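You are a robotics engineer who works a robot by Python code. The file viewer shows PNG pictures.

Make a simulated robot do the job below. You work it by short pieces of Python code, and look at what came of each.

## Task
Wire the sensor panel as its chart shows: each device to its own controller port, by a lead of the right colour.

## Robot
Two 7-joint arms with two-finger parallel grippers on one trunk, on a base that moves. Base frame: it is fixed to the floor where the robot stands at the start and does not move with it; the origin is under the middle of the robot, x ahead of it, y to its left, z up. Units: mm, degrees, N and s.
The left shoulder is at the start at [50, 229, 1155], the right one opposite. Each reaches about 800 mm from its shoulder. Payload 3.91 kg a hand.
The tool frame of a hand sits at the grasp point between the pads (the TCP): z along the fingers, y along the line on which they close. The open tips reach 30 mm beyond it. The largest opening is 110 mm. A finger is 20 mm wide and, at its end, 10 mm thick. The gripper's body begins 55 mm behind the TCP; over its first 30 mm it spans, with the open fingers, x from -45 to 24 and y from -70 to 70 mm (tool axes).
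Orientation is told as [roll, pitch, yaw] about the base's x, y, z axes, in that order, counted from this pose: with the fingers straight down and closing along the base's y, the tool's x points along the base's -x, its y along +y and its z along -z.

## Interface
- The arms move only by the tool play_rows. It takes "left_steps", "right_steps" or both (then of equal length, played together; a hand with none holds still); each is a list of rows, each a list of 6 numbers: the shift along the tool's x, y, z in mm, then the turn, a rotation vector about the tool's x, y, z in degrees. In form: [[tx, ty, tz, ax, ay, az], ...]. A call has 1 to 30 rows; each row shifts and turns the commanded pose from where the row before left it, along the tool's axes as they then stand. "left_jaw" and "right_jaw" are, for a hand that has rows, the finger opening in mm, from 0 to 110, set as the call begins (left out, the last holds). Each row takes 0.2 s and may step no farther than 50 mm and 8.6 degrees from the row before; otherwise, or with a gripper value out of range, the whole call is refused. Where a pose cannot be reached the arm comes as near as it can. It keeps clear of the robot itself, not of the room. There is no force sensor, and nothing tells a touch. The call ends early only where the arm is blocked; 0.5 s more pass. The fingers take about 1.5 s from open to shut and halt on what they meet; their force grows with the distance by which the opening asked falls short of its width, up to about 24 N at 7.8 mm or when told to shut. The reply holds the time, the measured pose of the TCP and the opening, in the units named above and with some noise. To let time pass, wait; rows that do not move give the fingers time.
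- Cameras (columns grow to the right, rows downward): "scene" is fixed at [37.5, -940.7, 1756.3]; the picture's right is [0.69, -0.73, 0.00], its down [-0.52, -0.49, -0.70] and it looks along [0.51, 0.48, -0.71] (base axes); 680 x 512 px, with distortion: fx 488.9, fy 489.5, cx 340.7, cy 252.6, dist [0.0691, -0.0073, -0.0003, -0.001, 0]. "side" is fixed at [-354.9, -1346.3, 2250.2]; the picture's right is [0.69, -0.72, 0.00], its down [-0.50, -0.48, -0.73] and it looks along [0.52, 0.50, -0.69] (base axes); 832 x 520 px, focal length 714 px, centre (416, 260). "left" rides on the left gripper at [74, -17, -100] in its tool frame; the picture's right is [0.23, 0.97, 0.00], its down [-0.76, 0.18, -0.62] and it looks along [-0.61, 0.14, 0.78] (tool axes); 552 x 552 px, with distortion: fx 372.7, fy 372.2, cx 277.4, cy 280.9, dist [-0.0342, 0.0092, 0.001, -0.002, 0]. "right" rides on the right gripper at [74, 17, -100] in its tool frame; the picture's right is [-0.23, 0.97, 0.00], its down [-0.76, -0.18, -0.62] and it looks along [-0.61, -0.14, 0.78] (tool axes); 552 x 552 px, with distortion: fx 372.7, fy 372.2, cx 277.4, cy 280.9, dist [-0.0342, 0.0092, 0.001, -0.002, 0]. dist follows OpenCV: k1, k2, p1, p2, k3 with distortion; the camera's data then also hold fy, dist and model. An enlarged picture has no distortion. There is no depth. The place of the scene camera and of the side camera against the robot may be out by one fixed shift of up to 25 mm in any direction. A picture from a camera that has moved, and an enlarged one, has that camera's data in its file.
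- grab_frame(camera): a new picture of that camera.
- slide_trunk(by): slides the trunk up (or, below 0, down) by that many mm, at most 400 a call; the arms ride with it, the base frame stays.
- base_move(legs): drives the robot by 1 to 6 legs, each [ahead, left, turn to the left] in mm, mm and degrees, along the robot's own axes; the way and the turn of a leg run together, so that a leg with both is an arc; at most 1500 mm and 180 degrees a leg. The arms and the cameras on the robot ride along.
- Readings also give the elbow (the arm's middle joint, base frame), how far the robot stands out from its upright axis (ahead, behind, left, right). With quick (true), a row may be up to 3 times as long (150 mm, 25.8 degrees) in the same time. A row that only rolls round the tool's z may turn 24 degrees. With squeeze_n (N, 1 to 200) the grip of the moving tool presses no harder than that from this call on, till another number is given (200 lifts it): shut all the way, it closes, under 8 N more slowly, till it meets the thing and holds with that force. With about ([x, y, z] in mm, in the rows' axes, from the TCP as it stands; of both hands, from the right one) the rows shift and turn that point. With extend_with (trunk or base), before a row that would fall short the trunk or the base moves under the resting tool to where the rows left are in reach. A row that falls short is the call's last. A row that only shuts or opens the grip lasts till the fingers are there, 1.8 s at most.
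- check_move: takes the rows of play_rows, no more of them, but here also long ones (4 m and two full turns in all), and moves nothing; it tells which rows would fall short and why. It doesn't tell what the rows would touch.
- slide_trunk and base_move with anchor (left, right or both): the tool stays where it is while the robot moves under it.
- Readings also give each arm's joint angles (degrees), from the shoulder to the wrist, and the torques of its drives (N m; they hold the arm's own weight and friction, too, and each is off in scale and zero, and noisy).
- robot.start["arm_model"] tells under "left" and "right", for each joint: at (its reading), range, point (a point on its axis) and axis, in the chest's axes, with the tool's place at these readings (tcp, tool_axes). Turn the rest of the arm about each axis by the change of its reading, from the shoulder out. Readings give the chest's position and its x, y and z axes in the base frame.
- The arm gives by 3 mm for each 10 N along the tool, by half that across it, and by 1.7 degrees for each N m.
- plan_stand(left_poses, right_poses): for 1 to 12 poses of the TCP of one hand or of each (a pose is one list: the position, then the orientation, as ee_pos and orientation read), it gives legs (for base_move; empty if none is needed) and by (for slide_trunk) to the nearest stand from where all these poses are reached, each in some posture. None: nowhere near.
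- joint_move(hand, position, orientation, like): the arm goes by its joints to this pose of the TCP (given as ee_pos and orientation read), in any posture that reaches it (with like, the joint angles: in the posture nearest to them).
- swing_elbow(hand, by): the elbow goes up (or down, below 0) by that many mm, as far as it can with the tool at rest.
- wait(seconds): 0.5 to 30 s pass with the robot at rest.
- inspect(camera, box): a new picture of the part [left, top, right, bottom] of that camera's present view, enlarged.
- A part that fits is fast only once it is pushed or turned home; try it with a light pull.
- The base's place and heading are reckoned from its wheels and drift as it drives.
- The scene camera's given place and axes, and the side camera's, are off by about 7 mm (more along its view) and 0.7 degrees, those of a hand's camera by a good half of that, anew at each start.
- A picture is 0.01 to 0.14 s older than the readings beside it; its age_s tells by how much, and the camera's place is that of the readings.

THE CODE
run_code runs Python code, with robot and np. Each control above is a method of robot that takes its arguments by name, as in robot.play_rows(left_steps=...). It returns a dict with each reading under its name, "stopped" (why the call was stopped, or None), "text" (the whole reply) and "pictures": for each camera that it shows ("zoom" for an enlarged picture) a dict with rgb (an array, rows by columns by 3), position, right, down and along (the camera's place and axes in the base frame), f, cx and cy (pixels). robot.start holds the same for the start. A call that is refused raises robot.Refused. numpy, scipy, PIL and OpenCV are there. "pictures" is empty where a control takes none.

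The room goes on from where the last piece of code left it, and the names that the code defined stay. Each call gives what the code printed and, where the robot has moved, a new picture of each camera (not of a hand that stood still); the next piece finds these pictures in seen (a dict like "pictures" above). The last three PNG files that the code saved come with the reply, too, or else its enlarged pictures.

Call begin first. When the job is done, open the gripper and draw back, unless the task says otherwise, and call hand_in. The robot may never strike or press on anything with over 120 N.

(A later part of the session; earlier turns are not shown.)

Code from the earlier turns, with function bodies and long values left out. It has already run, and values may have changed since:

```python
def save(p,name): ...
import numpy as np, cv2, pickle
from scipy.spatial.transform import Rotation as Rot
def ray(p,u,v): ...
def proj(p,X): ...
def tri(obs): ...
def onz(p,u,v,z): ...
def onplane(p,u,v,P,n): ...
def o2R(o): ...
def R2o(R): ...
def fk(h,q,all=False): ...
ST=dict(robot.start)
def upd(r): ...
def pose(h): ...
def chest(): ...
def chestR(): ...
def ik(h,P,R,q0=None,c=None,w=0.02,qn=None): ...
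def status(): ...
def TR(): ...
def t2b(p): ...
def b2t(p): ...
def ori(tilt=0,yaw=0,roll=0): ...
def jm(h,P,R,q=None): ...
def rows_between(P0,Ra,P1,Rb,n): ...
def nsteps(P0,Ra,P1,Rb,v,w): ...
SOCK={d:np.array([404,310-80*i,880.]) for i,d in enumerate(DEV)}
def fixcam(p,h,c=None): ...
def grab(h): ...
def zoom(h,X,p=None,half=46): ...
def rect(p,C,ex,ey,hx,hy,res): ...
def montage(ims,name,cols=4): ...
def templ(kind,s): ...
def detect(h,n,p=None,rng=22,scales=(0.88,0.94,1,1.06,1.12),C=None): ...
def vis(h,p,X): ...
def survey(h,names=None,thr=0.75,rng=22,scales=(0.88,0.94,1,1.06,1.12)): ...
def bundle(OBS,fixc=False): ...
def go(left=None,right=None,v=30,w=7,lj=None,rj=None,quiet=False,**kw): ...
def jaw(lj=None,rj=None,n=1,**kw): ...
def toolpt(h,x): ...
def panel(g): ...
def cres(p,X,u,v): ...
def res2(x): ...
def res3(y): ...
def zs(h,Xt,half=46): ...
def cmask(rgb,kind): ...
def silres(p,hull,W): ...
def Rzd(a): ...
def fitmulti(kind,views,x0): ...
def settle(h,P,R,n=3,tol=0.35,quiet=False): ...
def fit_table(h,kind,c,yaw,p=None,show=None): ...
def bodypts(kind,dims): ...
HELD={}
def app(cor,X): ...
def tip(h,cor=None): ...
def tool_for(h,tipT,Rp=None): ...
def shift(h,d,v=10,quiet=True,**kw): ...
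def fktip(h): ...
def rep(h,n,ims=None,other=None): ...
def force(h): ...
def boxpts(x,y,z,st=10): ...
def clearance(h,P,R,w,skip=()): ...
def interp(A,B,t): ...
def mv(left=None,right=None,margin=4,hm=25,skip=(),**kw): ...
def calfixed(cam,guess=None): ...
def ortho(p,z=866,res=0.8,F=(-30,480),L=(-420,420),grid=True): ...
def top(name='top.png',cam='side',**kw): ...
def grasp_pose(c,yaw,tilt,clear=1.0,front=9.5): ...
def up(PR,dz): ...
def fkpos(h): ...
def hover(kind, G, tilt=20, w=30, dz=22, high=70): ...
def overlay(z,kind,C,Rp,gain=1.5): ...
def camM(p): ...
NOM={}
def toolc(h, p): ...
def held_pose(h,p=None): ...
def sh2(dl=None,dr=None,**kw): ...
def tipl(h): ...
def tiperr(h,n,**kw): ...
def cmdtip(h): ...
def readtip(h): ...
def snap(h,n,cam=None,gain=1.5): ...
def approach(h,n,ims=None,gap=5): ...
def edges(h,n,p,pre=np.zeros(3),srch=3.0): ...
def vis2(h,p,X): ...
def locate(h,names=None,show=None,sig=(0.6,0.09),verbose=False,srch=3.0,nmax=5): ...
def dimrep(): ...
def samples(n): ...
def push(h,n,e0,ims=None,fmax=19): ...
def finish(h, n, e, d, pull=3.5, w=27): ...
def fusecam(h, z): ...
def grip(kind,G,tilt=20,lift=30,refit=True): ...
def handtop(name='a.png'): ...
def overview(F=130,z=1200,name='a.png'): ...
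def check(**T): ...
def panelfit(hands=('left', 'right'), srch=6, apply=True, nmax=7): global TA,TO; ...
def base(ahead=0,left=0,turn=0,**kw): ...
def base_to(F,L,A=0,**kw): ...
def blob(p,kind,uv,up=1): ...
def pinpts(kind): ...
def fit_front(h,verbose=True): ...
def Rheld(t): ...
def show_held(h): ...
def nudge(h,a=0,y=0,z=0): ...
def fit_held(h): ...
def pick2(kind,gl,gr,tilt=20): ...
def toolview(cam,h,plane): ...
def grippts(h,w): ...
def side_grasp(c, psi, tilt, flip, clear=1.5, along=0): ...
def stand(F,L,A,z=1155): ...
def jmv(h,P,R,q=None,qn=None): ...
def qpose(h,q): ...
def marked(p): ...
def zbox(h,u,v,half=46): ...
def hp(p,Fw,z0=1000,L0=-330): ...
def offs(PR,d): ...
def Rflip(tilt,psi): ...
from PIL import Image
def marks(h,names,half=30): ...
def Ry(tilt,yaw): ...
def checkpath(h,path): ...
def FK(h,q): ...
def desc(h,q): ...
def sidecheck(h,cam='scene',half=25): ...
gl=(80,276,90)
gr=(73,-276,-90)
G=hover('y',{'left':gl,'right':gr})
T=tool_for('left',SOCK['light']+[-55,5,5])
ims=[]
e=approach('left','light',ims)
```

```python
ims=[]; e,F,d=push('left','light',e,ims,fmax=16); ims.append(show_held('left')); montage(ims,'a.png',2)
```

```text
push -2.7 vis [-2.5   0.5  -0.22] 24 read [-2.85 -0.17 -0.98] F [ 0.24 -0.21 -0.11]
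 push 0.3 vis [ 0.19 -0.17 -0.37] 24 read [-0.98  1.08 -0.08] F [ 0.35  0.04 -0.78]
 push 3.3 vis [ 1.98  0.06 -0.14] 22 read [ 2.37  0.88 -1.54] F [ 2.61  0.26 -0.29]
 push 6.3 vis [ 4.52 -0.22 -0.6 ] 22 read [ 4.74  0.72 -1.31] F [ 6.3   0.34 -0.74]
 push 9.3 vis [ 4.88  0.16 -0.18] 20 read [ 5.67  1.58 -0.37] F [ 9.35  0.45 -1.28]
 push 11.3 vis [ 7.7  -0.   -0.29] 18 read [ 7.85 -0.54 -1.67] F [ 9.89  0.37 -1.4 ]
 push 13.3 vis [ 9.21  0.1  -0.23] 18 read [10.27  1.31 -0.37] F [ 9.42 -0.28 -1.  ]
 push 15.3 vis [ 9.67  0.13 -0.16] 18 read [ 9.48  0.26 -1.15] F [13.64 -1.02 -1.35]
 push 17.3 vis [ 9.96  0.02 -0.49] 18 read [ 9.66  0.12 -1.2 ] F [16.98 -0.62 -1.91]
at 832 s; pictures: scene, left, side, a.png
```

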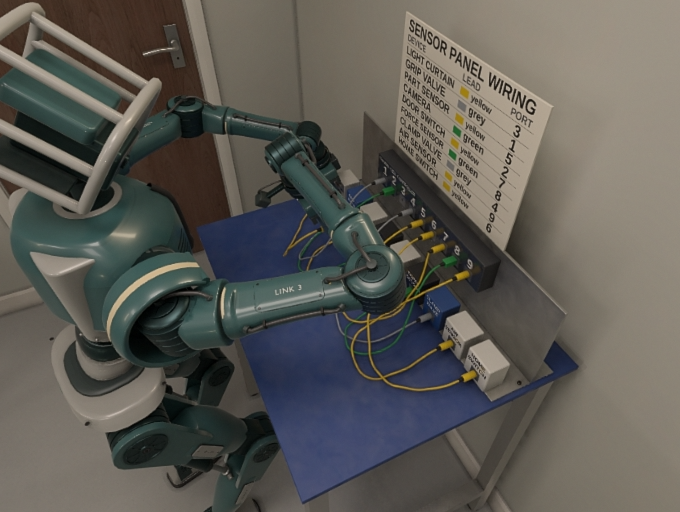

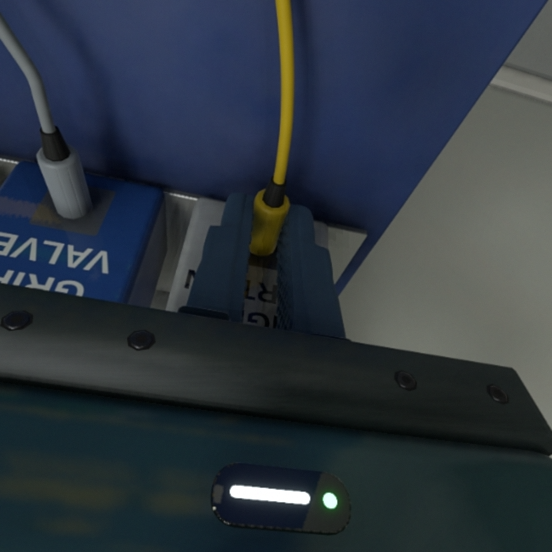

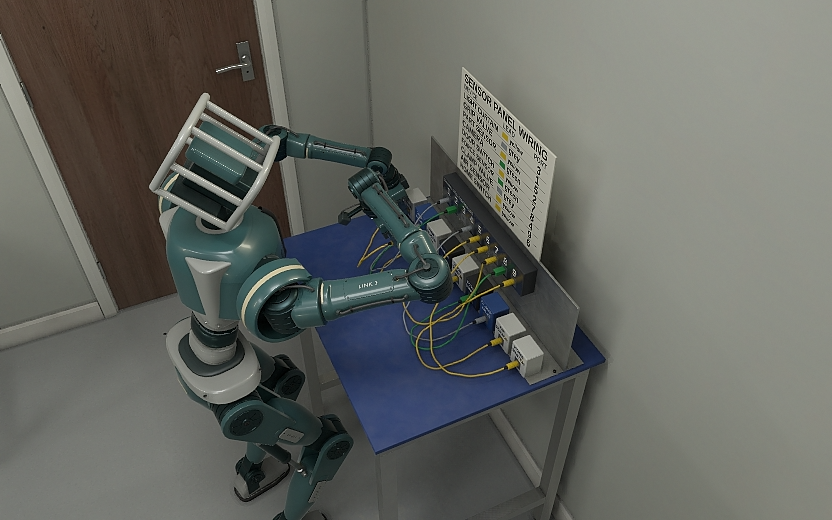

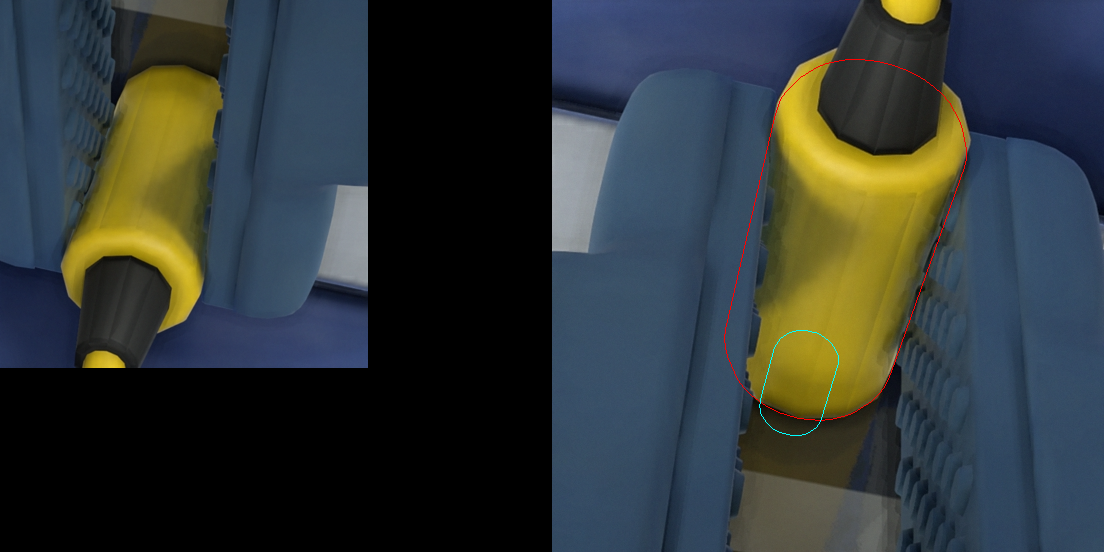

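```python
e[0]=9.6
ok=finish('left','light',e,d,pull=2.0,w=24); print(ok)
assert ok
mv(left=(t2b([290,370,1000]),ori(20,0)),v=15,quiet=True)
i0=zs('left',SOCK['light']-[14,0,0],half=45)['rgb'][::-1,::-1].copy()
mv(left=(t2b([200,470,1090]),ori(20,20)),v=25,quiet=True)
mv(right=(t2b([290,88,1115]),ori(20,0)),v=15,quiet=True)
mv(right=tool_for('right',SOCK['p3']+[-50,0,25]),v=12,quiet=True)
Image.fromarray(i0).save('a.png')
```

```text
pull: depth [ 9.82  0.06 -0.18] F [-4.36  0.35  0.59]
 press: depth [ 9.64  0.09 -0.14] F [11.27 -0.53 -1.18]
widths 24.6 12.4
True
at 845 s; pictures: scene, right, left, side, a.png
```

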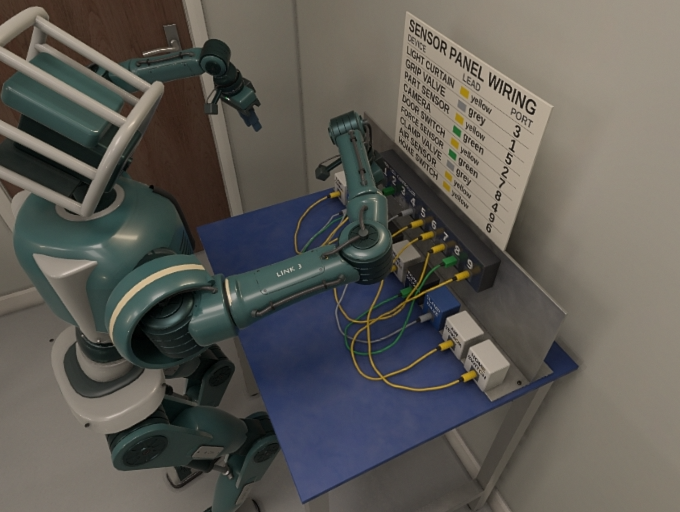

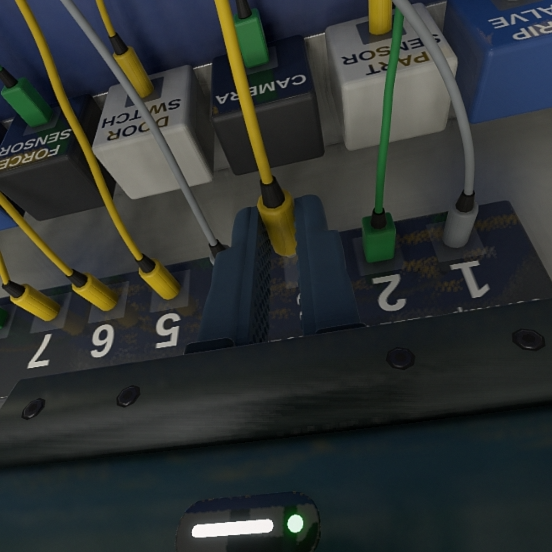

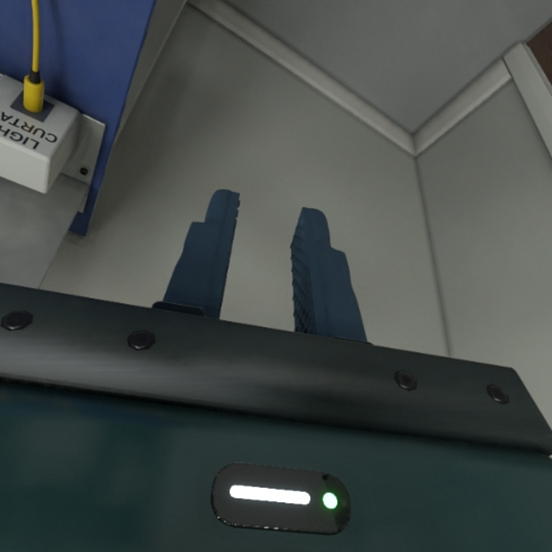

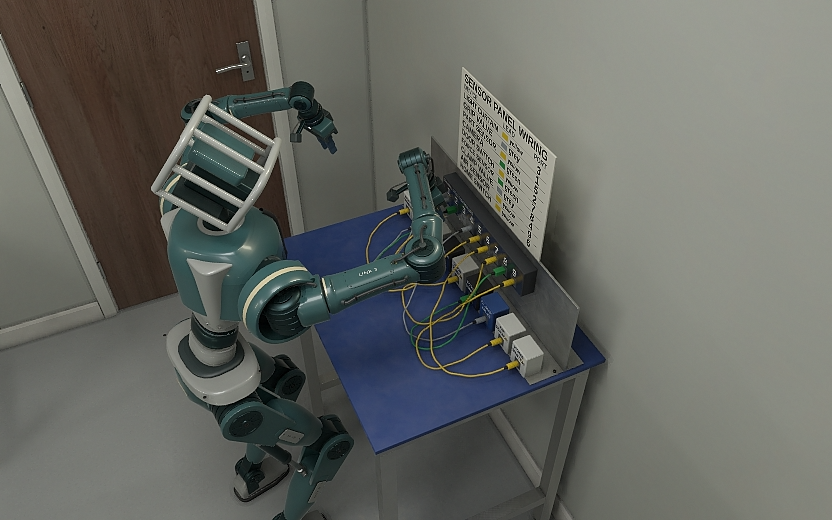

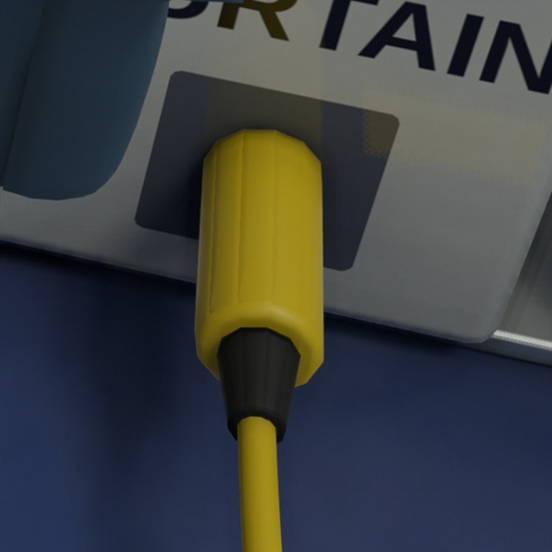

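```python
ims=[]; e=approach('right','p3',ims); ims.append(show_held('right')); montage(ims,'a.png',2)
```

```text
right locate {'p3': 7, 'p4': 7, 'p2': 15, 'p5': 8, 'p1': 12} [-1.53 -0.66 -0.42] [ 0.05  0.06 -0.13] rms 0.09 of 85
 far [-22.23  -0.81  -0.93] ang [-0.12 -0.18 -0.29]
 near [-4.93 -0.14  0.5 ] {'p3': 5, 'p2': 14, 'p4': 8, 'p1': 13, 'p5': 10} cmd [-4.77  0.57  0.65]
at 847 s; pictures: scene, right, side, a.png
```

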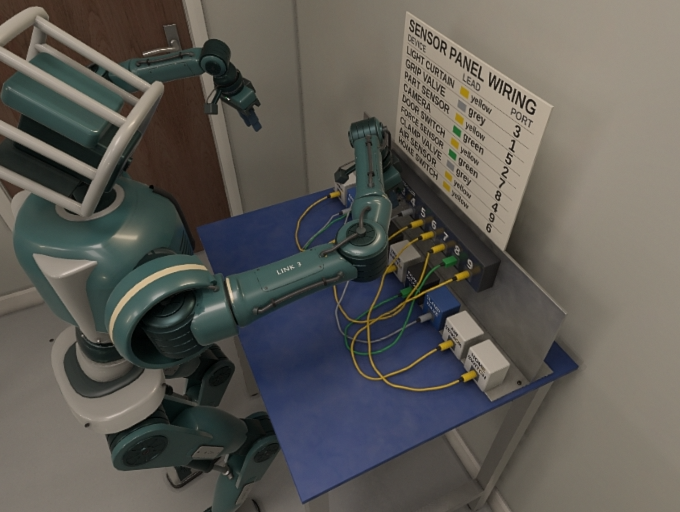

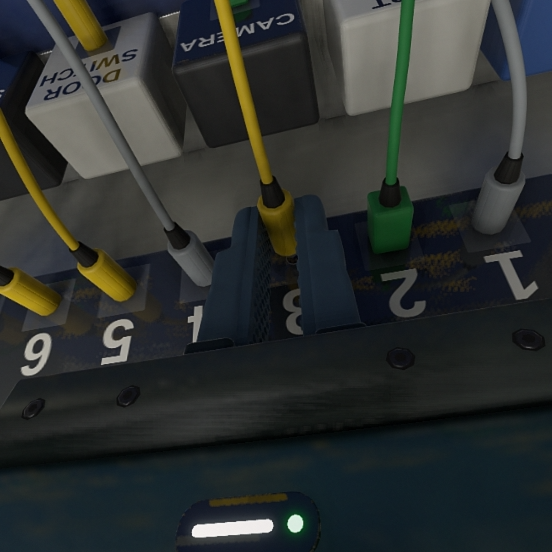

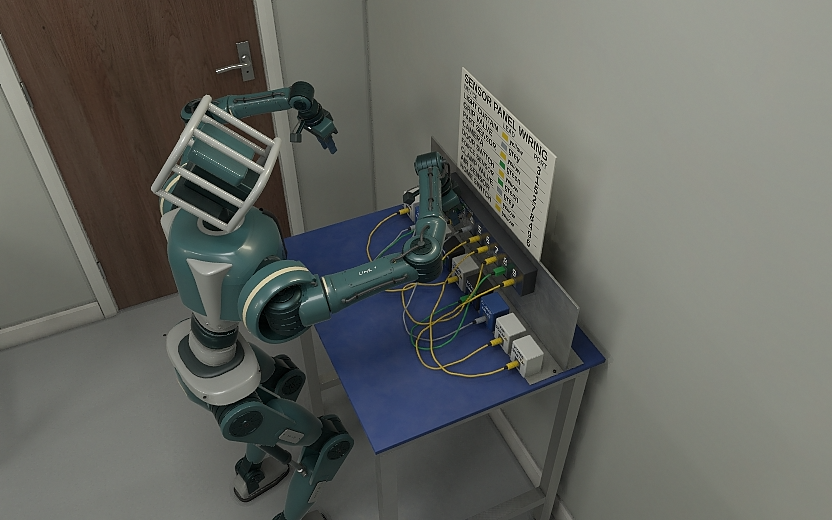

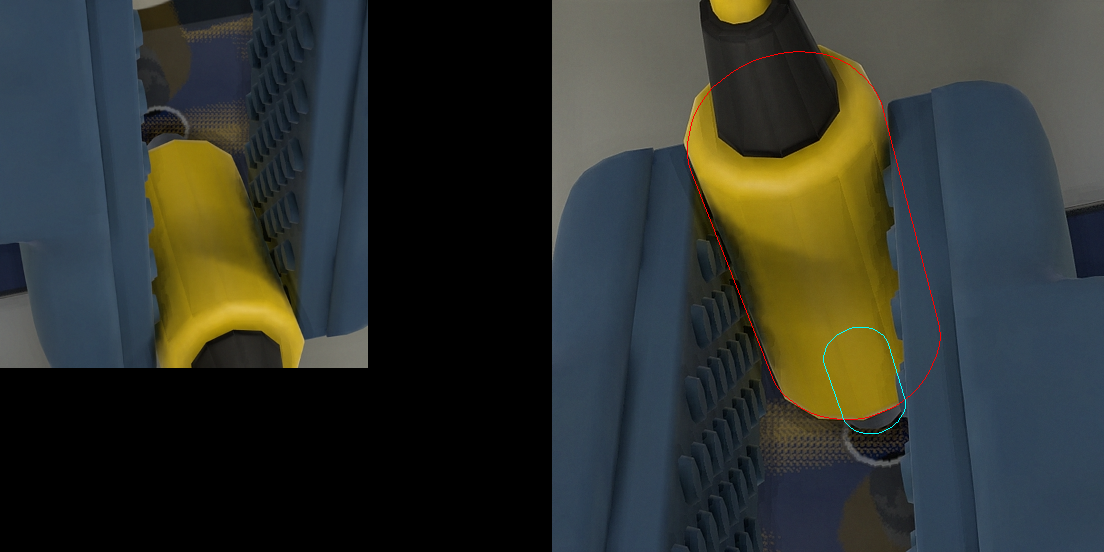

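```python
ims=[]; e,F,d=push('right','p3',e,ims,fmax=16); ims.append(show_held('right')); montage(ims,'a.png',2)
```

```text
push -1.9 vis [-1.99 -0.6   0.1 ] 42 read [-2.31  0.82  0.22] F [ 0.    0.61 -0.39]
 push 1.1 vis [ 0.18 -0.07  0.07] 50 read [1.39 1.49 0.92] F [ 0.92 -0.16  0.19]
 push 4.1 vis [ 2.3  -0.05  0.  ] 51 read [3.77 0.26 0.79] F [ 4.33 -0.32  0.31]
 push 7.1 vis [ 3.63  0.05 -0.17] 36 read [ 4.71  1.6  -0.37] F [ 6.16 -0.25  0.21]
 push 10.1 vis [ 5.17  0.03 -0.21] 53 read [ 6.1   0.57 -0.49] F [9.51 0.65 0.61]
 push 12.1 vis [ 7.95  0.06 -0.34] 45 read [9.06 0.98 1.12] F [8.53 1.23 0.66]
 push 14.1 vis [ 9.07  0.09 -0.51] 43 read [8.99 1.61 0.76] F [8.91 0.48 2.21]
 push 16.1 vis [ 8.94  0.09 -0.37] 48 read [8.89 1.82 0.64] F [12.46 -0.16  2.17]
 push 18.1 vis [ 9.08  0.09 -0.5 ] 47 read [9.16 1.71 0.69] F [16.28  0.6   2.6 ]
at 853 s; pictures: scene, right, side, a.png
```

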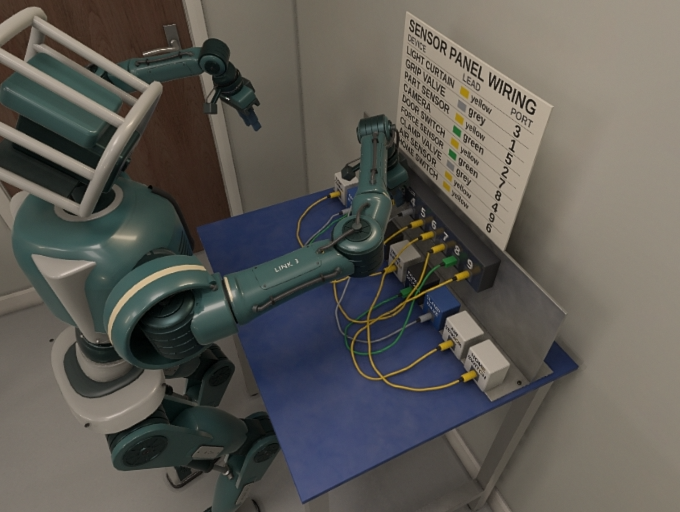

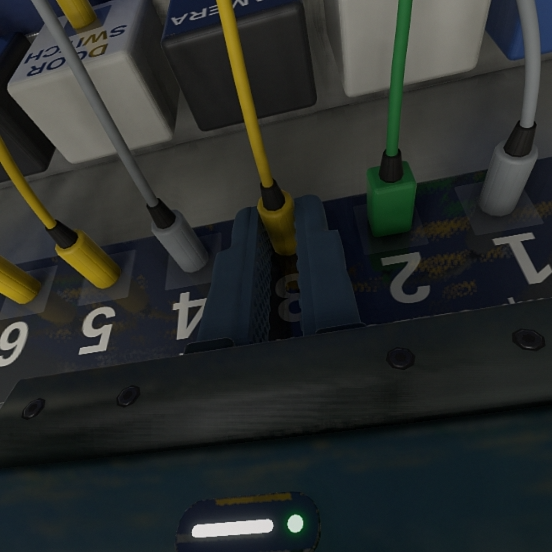

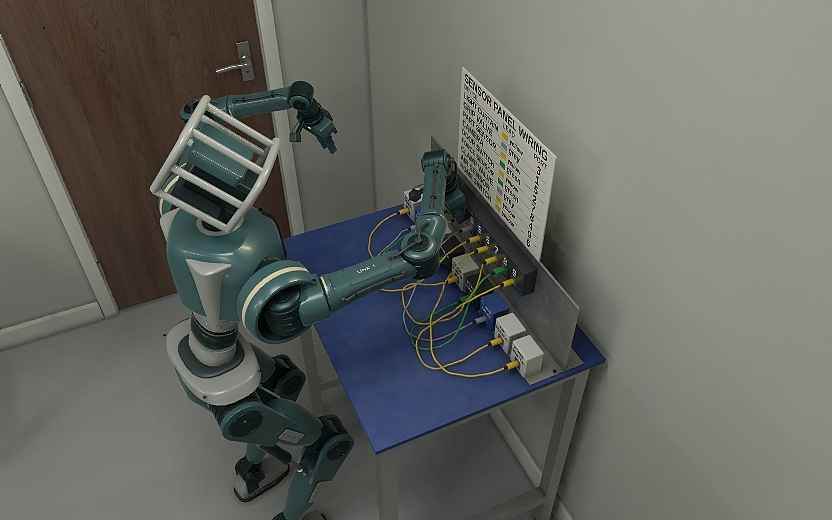

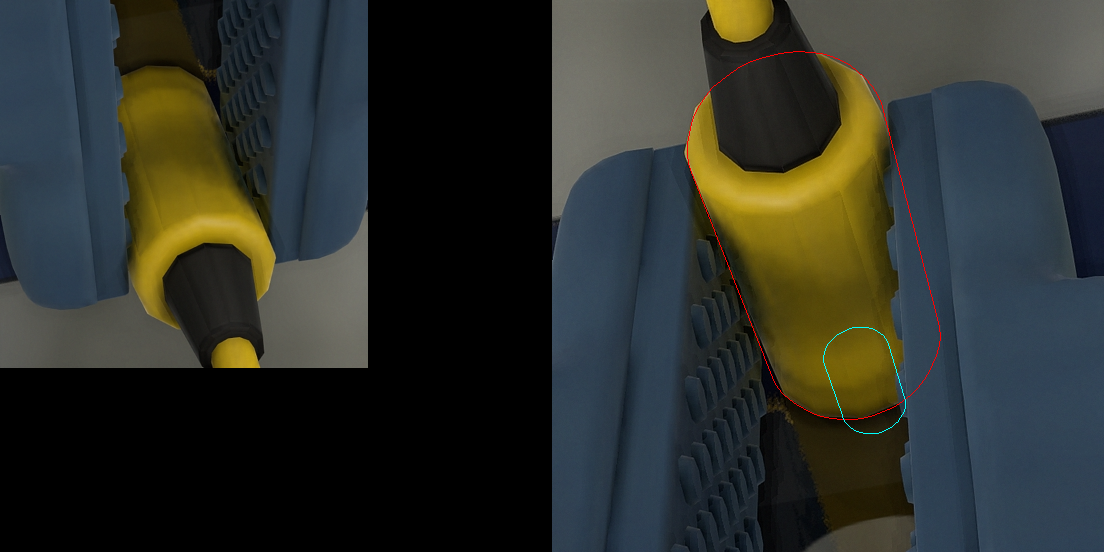

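```python
ok=finish('right','p3',e,d,pull=2.0,w=24); print(ok)
assert ok
mv(right=(t2b([310,70,1130]),ori(20,0)),v=15,quiet=True)
mv(left=(t2b([190,300,1130]),ori(20,15)),right=(t2b([230,-100,1130]),ori(20,5)),v=25,quiet=True)
base_to(-320,0,0)
mv(left=(t2b([230,170,1130]),ori(15,0)),right=(t2b([230,-170,1130]),ori(15,0)),lj=110,rj=110,v=25,quiet=True); upd(robot.wait(seconds=0.5))
panelfit(); panelfit(srch=2); status()
```

```text
pull: depth [ 9.18  0.11 -0.41] F [-4.48 -1.11  2.05]
 press: depth [ 9.16  0.03 -0.51] F [ 7.93 -1.14  1.79]
widths 24.6 24.5
True
base in table frame [-323.43   11.29] -0.23
panelfit [-1.    1.75  0.01] inliers 147 of 246 per-cam [ 0.01 -0.06 -1.18  0.13  0.01 -0.03 -0.01  0.07 -0.13 -0.1   0.01  0.03]
panelfit [ 0.06 -0.07  0.01] inliers 154 of 236 per-cam [ 0.05 -0.03 -1.4   0.12 -0.   -0.02 -0.05  0.03 -0.34 -0.06 -0.02  0.03]
left [ 617.  -249.9 1131.9] [  0.1 -15.1 -20.9] w 109.9 q [105.5  31.8 -83.9  81.5  89.3 -96.4  49.9] elb [ 469.2   35.7 1231.8]
right [ 496.5 -567.  1129.1] [ -0.1 -15.  -20.9] w 110.1 q [102.1  33.7 -79.1  82.2  86.2 -98.8  47.7] elb [ 191.6 -672.  1217.4]
t 867.9 base [41.7, -200.0, -21.2] chest [41.9, -200.4, 1154.7] [584.0, 295.0, 441.0, 453.0] [-378.0, 125.0]
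at 868 s; pictures: scene, right, left, side, 3239_zoom.png, 3240_zoom.png, 3241_zoom.png
```

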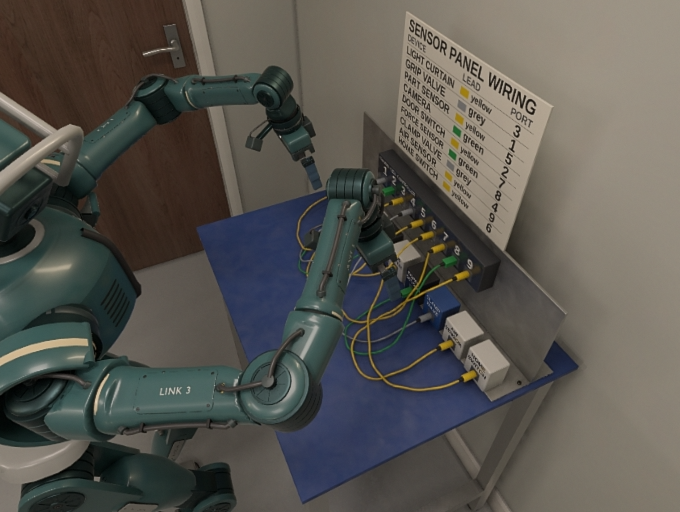

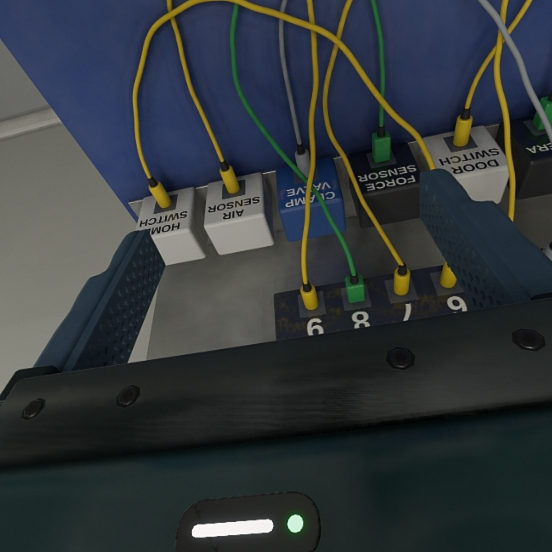

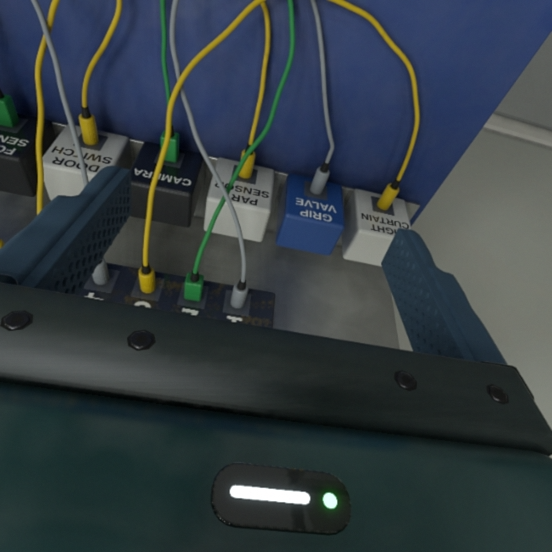

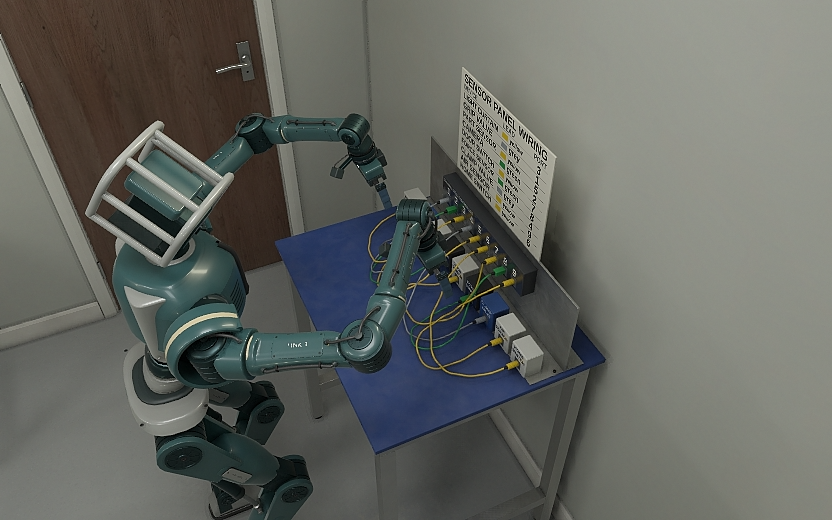

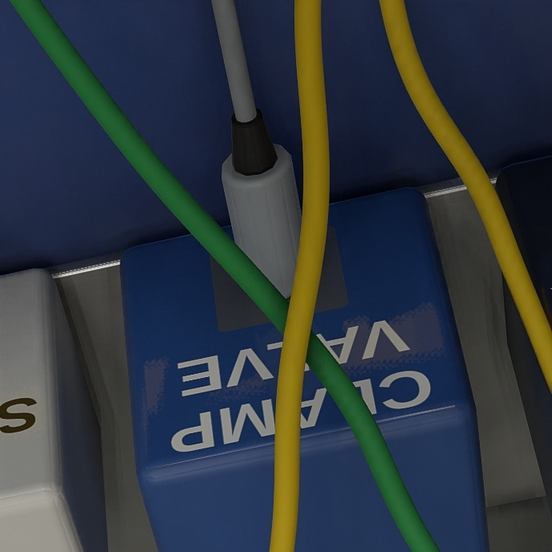

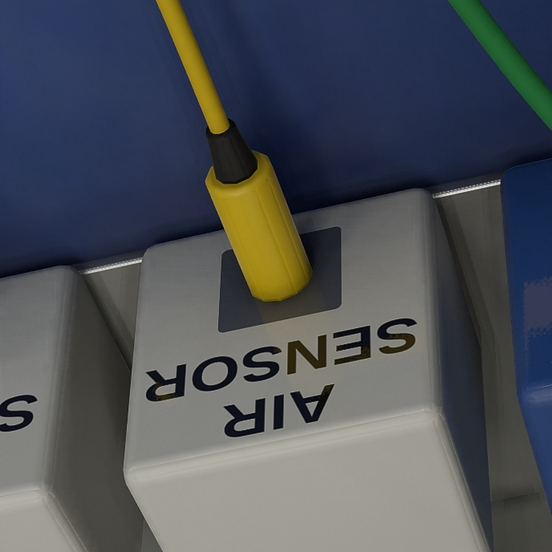

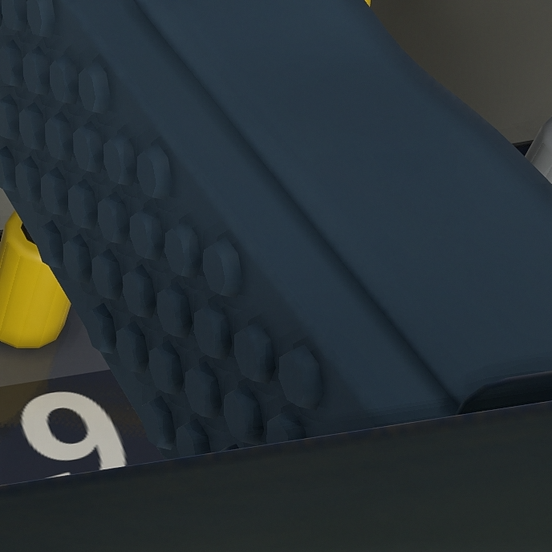

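```python
jaw(lj=15,rj=15)
mv(left=(t2b([110,220,1150]),ori(20,20)),right=(t2b([110,-220,1150]),ori(20,-20)),v=25,quiet=True)
base_to(-215,0,0); panelfit(); panelfit(srch=2)
def look(h,F,L,z,lean=22,tilt=-10):
    yaw=-90 if h=='right' else 90
    R=Rot.from_rotvec(-np.radians(lean)*TR()[:,1]).as_matrix()@ori(tilt,yaw)
    return t2b([F,L,z])-R@NOM[h][0],R
for h,s in(('right',-1),('left',1)):
    for F,L in((412,20),(372,130)):
        T=look(h,F,s*L,1235); q=np.array(ST[h+'_joint angles']); print(h,b2t(T[0]).round(),clearance(h,*T,15),ik(h,*T,q0=q,qn=q))
```

```text
widths 14.8 15.1
base in table frame [-216.23   -1.7 ] 0.29
panelfit [ 0.94 -1.78  0.  ] inliers 179 of 243 per-cam [-0.07  0.1   0.   -0.01  0.02  0.03  0.07 -0.1   0.23  0.02 -0.06 -0.04]
panelfit [-0.08  0.2  -0.01] inliers 184 of 233 per-cam [-0.22  0.01 -0.01 -0.03  0.    0.03  0.22 -0.    0.02 -0.03 -0.06 -0.06]
right [ 438.  -76. 1125.] (14.8, 'body', 'chart') (array([101.12,  13.7 , -81.43,  53.22,  85.72, -82.18, 128.5 ]), np.float64(0.005957174052311243))
right [ 398. -186. 1125.] (41.6, 'finger', 'ctrl') (array([ 99.35,  34.68, -78.46,  73.84,  86.64, -85.04, 127.99]), np.float64(0.001943111398102056))
left [ 438.   76. 1125.] (14.8, 'body', 'chart') (array([101.98,  13.05, -83.31,  52.35,  87.56, -81.23, 127.91]), np.float64(0.005779012075742442))
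left [ 398.  186. 1125.] (41.6, 'finger', 'ctrl') (array([100.71,  34.18, -80.81,  73.12,  88.27, -83.76, 127.5 ]), np.float64(0.0017212468407261866))
at 873 s; pictures: scene, right, left, side, 3275_zoom.png, 3276_zoom.png, 3277_zoom.png
```

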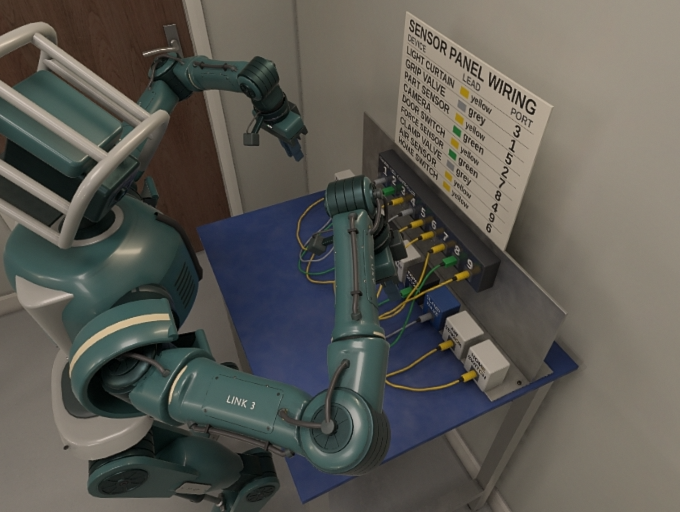

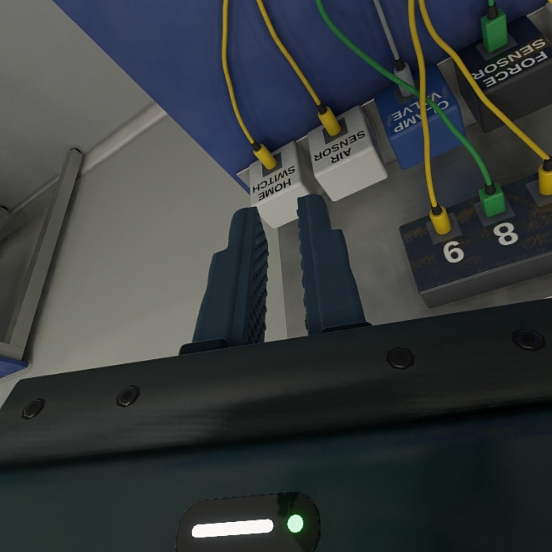

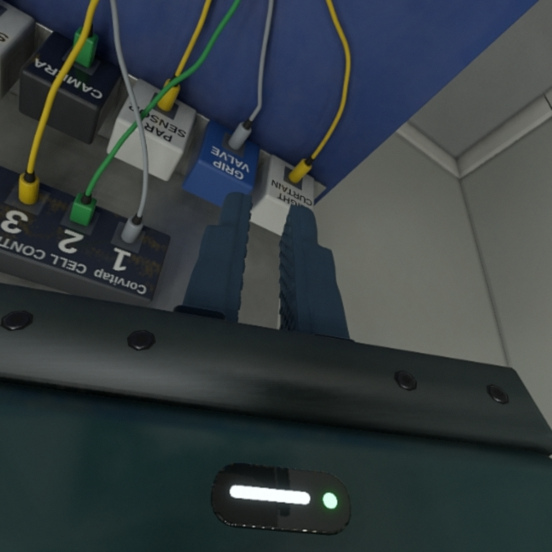

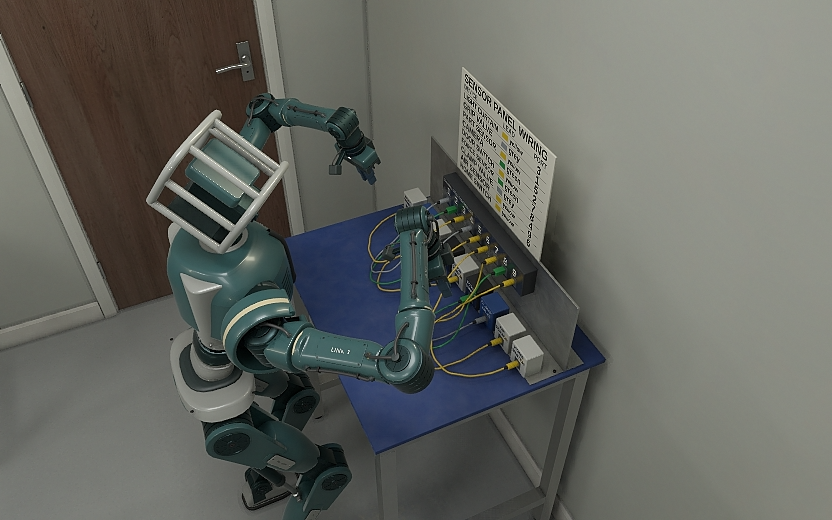

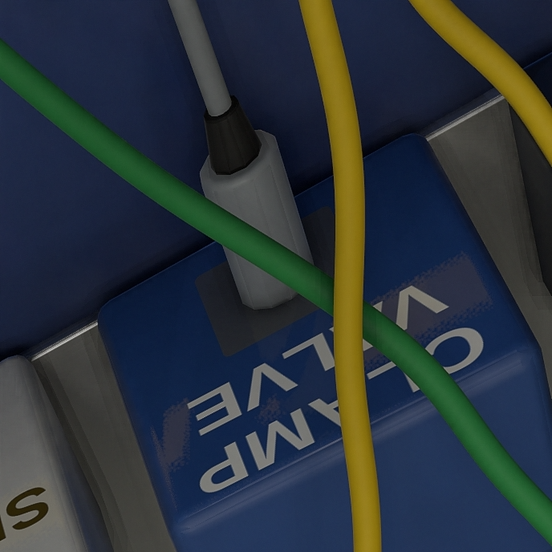

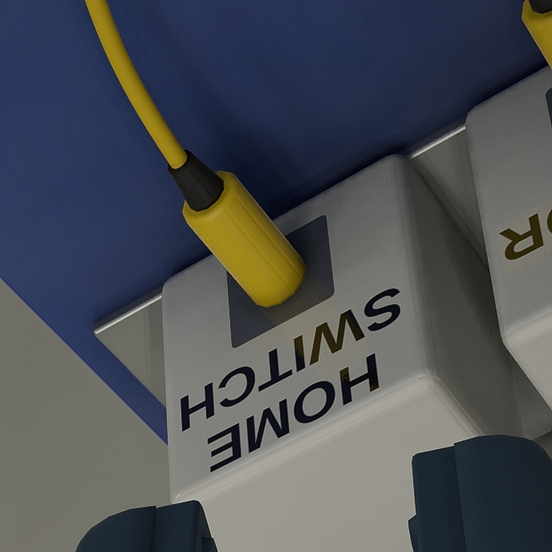

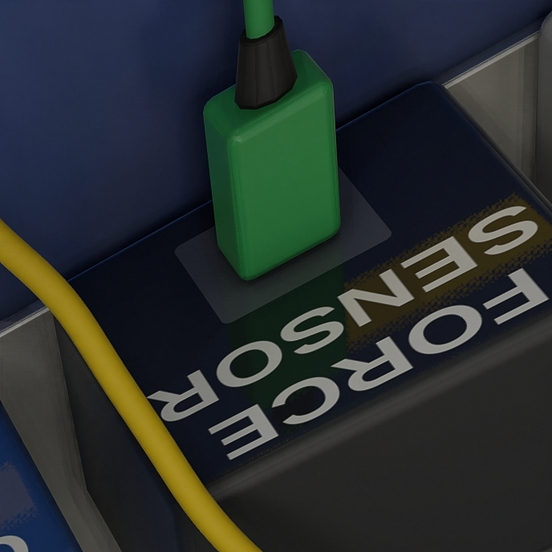

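```python
def rect(h,n,half=26,px=330):
    # view of a plug, turned so that the socket face is on top
    z=zs(h,SOCK[n]-[10,0,0],half=half); a,b=proj(z,t2b(np.array([SOCK[n]-[30,0,0],SOCK[n]])))
    ang=np.degrees(np.arctan2(b[0]-a[0],-(b[1]-a[1]))); c=(z['rgb'].shape[1]/2,z['rgb'].shape[0]/2)
    im=cv2.warpAffine(z['rgb'],cv2.getRotationMatrix2D(c,ang,1),z['rgb'].shape[1::-1]); im=cv2.resize(np.clip(im*1.5,0,255).astype(np.uint8),(px,px),interpolation=cv2.INTER_AREA)
    cv2.putText(im,n,(5,22),0,0.7,(255,255,255),2); return im
mv(left=(t2b([150,300,1150]),ori(20,20)),right=look('right',330,-130,1245),v=22,quiet=True)
D={};Pp={}
for F,L,names in((368,-200,['air','home']),(368,-30,['force','clamp']),(406,-95,['p8','p9']),(406,-10,['p6','p7']),(406,25,['p5'])):
    mv(right=look('right',F,L,1235),v=15,quiet=True,margin=12); upd(robot.wait(seconds=0.5))
    for n in names: D[n]=rect('right',n,half=(26 if n in('air','home','force','clamp') else 40))
mv(right=look('right',330,-130,1245),v=20,quiet=True); mv(right=(t2b([150,-300,1150]),ori(20,-20)),v=25,quiet=True)
montage([D[n] for n in('p5','p6','p7','p8','p9')],'a.png',3); montage([D[n] for n in('force','clamp','air','home')],'b.png',4)
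```

```text
Traceback (most recent call last):
  File "code129", line 11, in <module>
    for n in names: D[n]=rect('right',n,half=(26 if n in('air','home','force','clamp') else 40))
                         ~~~~^^^^^^^^^^^^^^^^^^^^^^^^^^^^^^^^^^^^^^^^^^^^^^^^^^^^^^^^^^^^^^^^^^^
  File "code129", line 3, in rect
    z=zs(h,SOCK[n]-[10,0,0],half=half); a,b=proj(z,t2b(np.array([SOCK[n]-[30,0,0],SOCK[n]])))
                                                   ~~~^^^^^^^^^^^^^^^^^^^^^^^^^^^^^^^^^^^^^^
  File "code6", line 4, in t2b
    def t2b(p): return TO+TR()@np.array(p,float)
                          ~~~~^~~~~~~~~~~~~~~~~~
ValueError: matmul: Input operand 1 has a mismatch in its core dimension 0, with gufunc signature (n?,k),(k,m?)->(n?,m?) (size 2 is different from 3)
at 879 s; pictures: scene, right, left, side, 3283_zoom.png
```

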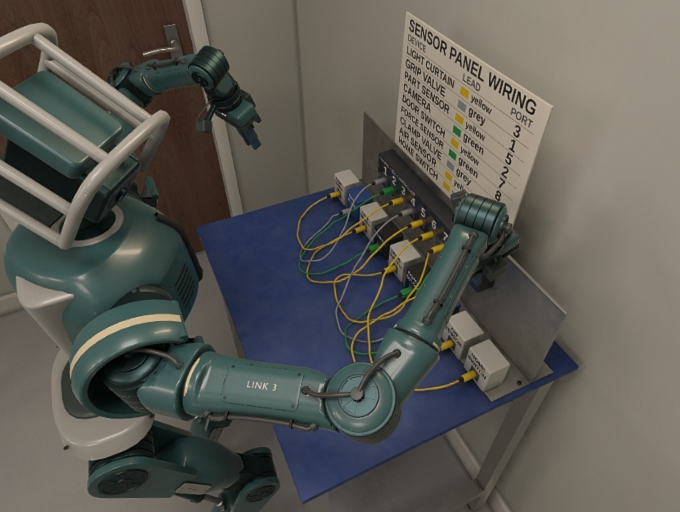

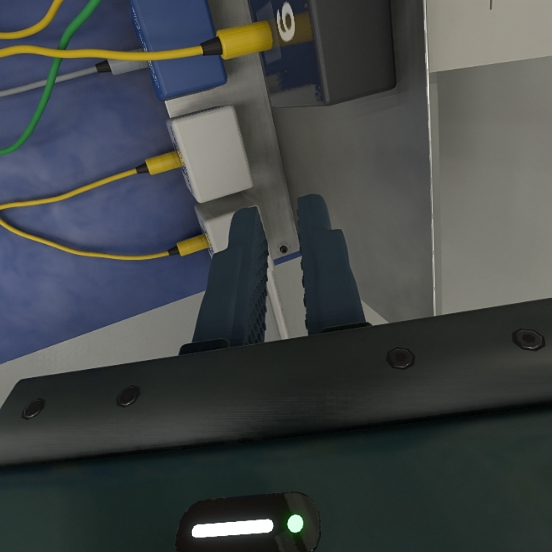

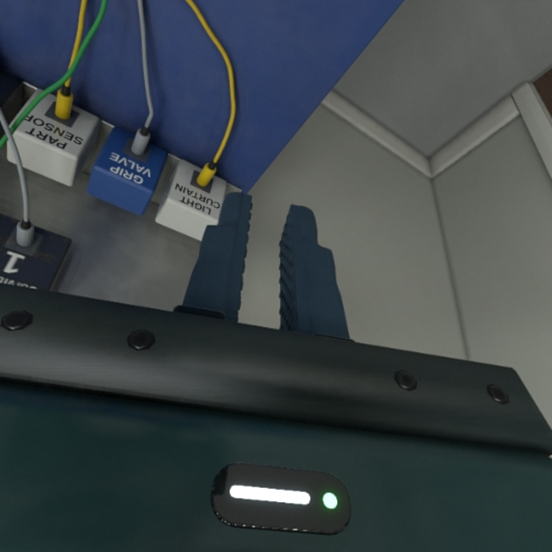

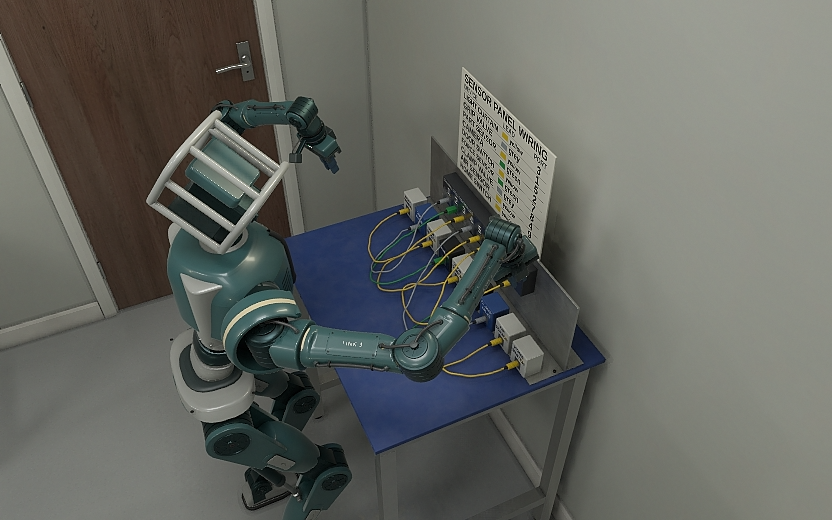

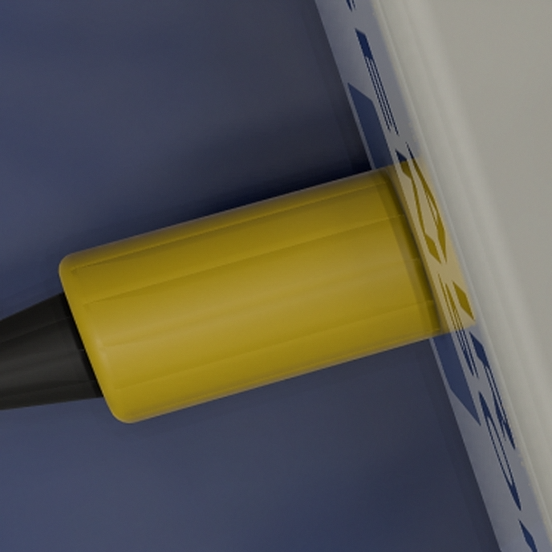

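```python
def rect(h,n,half=26,px=330):
    z=zs(h,SOCK[n]-[10,0,0],half=half); a,b=proj(z,np.array([t2b(SOCK[n]-[30,0,0]),t2b(SOCK[n])]))
    ang=np.degrees(np.arctan2(b[0]-a[0],-(b[1]-a[1]))); c=(z['rgb'].shape[1]/2,z['rgb'].shape[0]/2)
    im=cv2.warpAffine(z['rgb'],cv2.getRotationMatrix2D(c,ang,1),z['rgb'].shape[1::-1]); im=cv2.resize(np.clip(im*1.5,0,255).astype(np.uint8),(px,px),interpolation=cv2.INTER_AREA)
    cv2.putText(im,n,(5,22),0,0.7,(255,255,255),2); return im
D={}
for F,L,names in((368,-200,['air','home']),(368,-40,['force','clamp']),(406,-95,['p8','p9']),(406,-10,['p6','p7']),(406,25,['p5'])):
    mv(right=look('right',F,L,1235),v=15,quiet=True,margin=12); upd(robot.wait(seconds=0.5))
    for n in names: D[n]=rect('right',n,half=(26 if n in('air','home','force','clamp') else 40))
mv(right=look('right',330,-130,1245),v=20,quiet=True); mv(right=(t2b([150,-300,1150]),ori(20,-20)),v=25,quiet=True)
montage([D[n] for n in('p5','p6','p7','p8','p9')],'a.png',3); montage([D[n] for n in('force','clamp','air','home')],'b.png',4)
```

```text
at 893 s; pictures: scene, right, side, a.png, b.png
```

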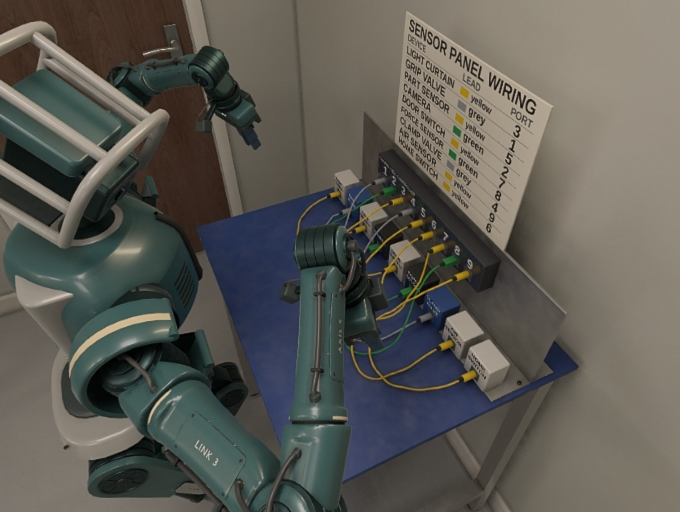

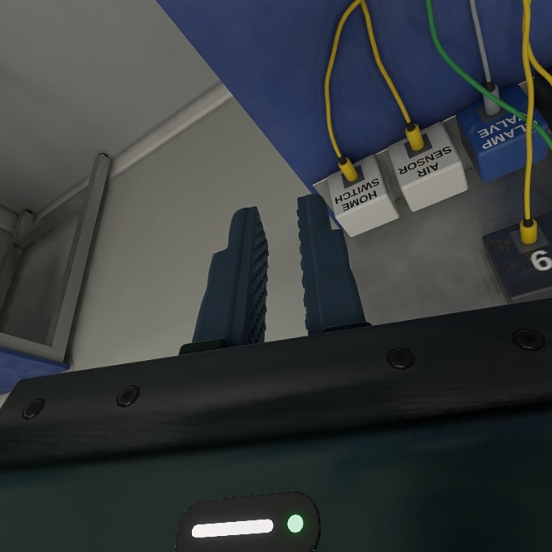

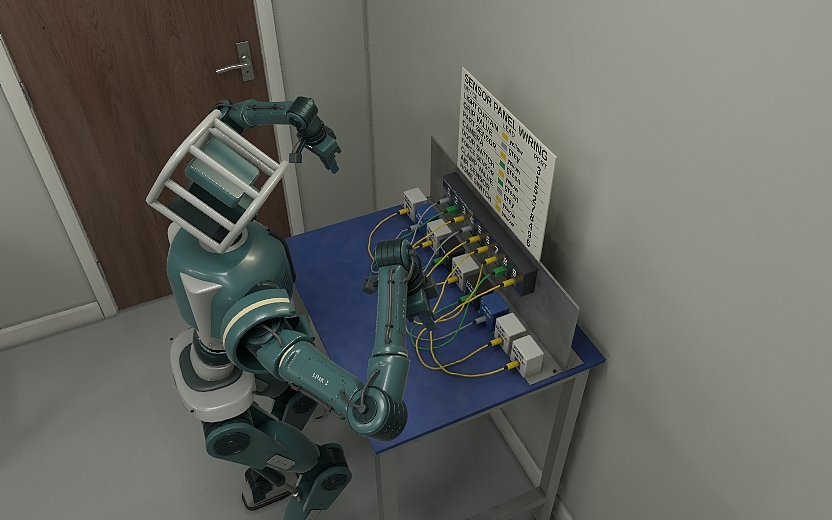

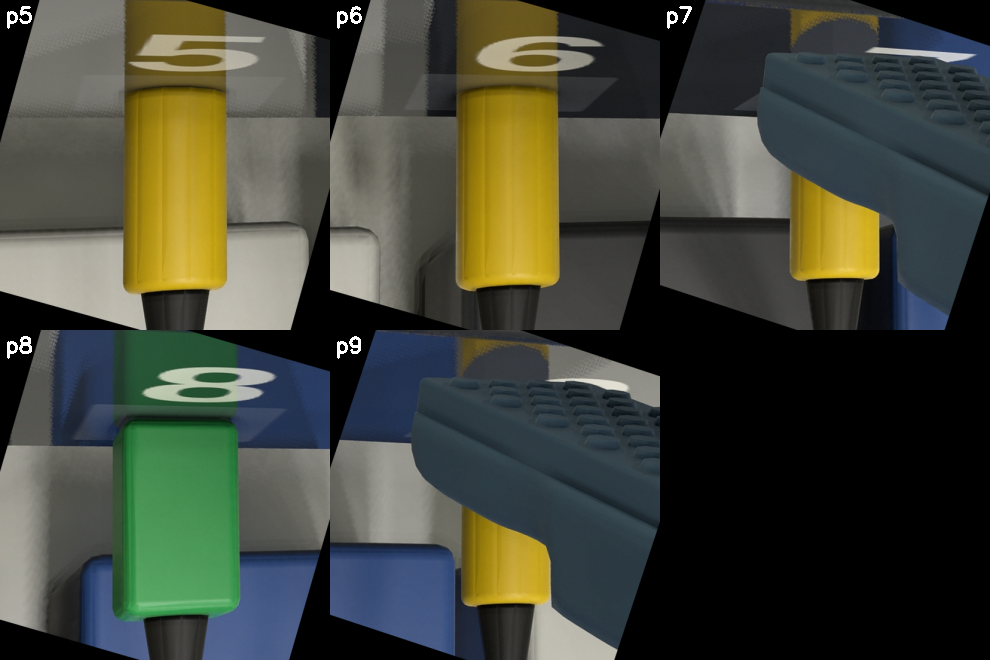

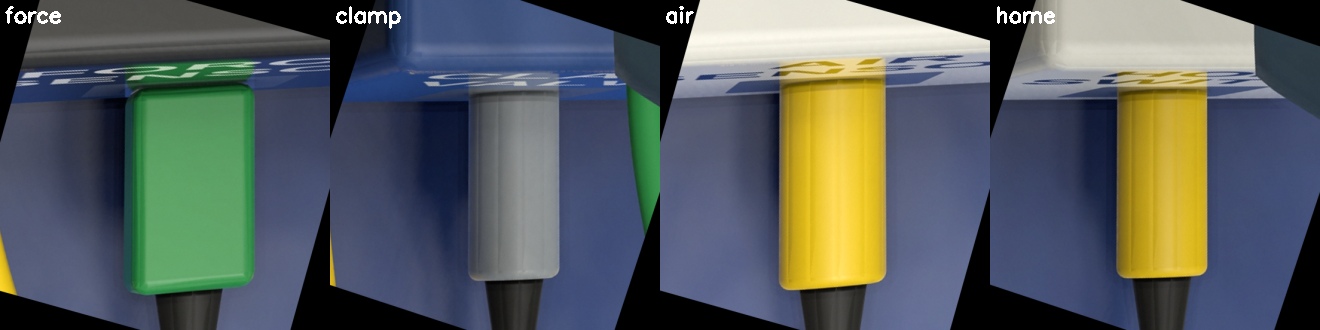

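```python
mv(right=look('right',330,-130,1245),v=22,quiet=True)
for F,L,names in((406,-150,['p9']),(406,-62,['p7'])):
    mv(right=look('right',F,L,1235),v=15,quiet=True,margin=12); upd(robot.wait(seconds=0.5))
    for n in names: D[n]=rect('right',n,half=40)
mv(right=look('right',330,-130,1245),v=20,quiet=True); mv(right=(t2b([150,-300,1150]),ori(20,-20)),v=25,quiet=True)
mv(left=look('left',330,130,1245),v=22,quiet=True)
for F,L,names in((368,215,['grip','light']),(368,60,['part','camera']),(368,-10,['door']),(406,35,['p4','p3']),(406,122,['p2','p1'])):
    mv(left=look('left',F,L,1235),v=15,quiet=True,margin=12); upd(robot.wait(seconds=0.5))
    for n in names: D[n]=rect('left',n,half=(40 if n[1].isdigit() else 26))
mv(left=look('left',330,130,1245),v=20,quiet=True); mv(left=(t2b([150,300,1150]),ori(20,20)),v=25,quiet=True)
montage([D['p%d'%i] for i in range(1,10)],'a.png',3); montage([D[n] for n in('light','grip','part','camera','door')],'b.png',3)
```

```text
at 922 s; pictures: scene, side, a.png, b.png
```

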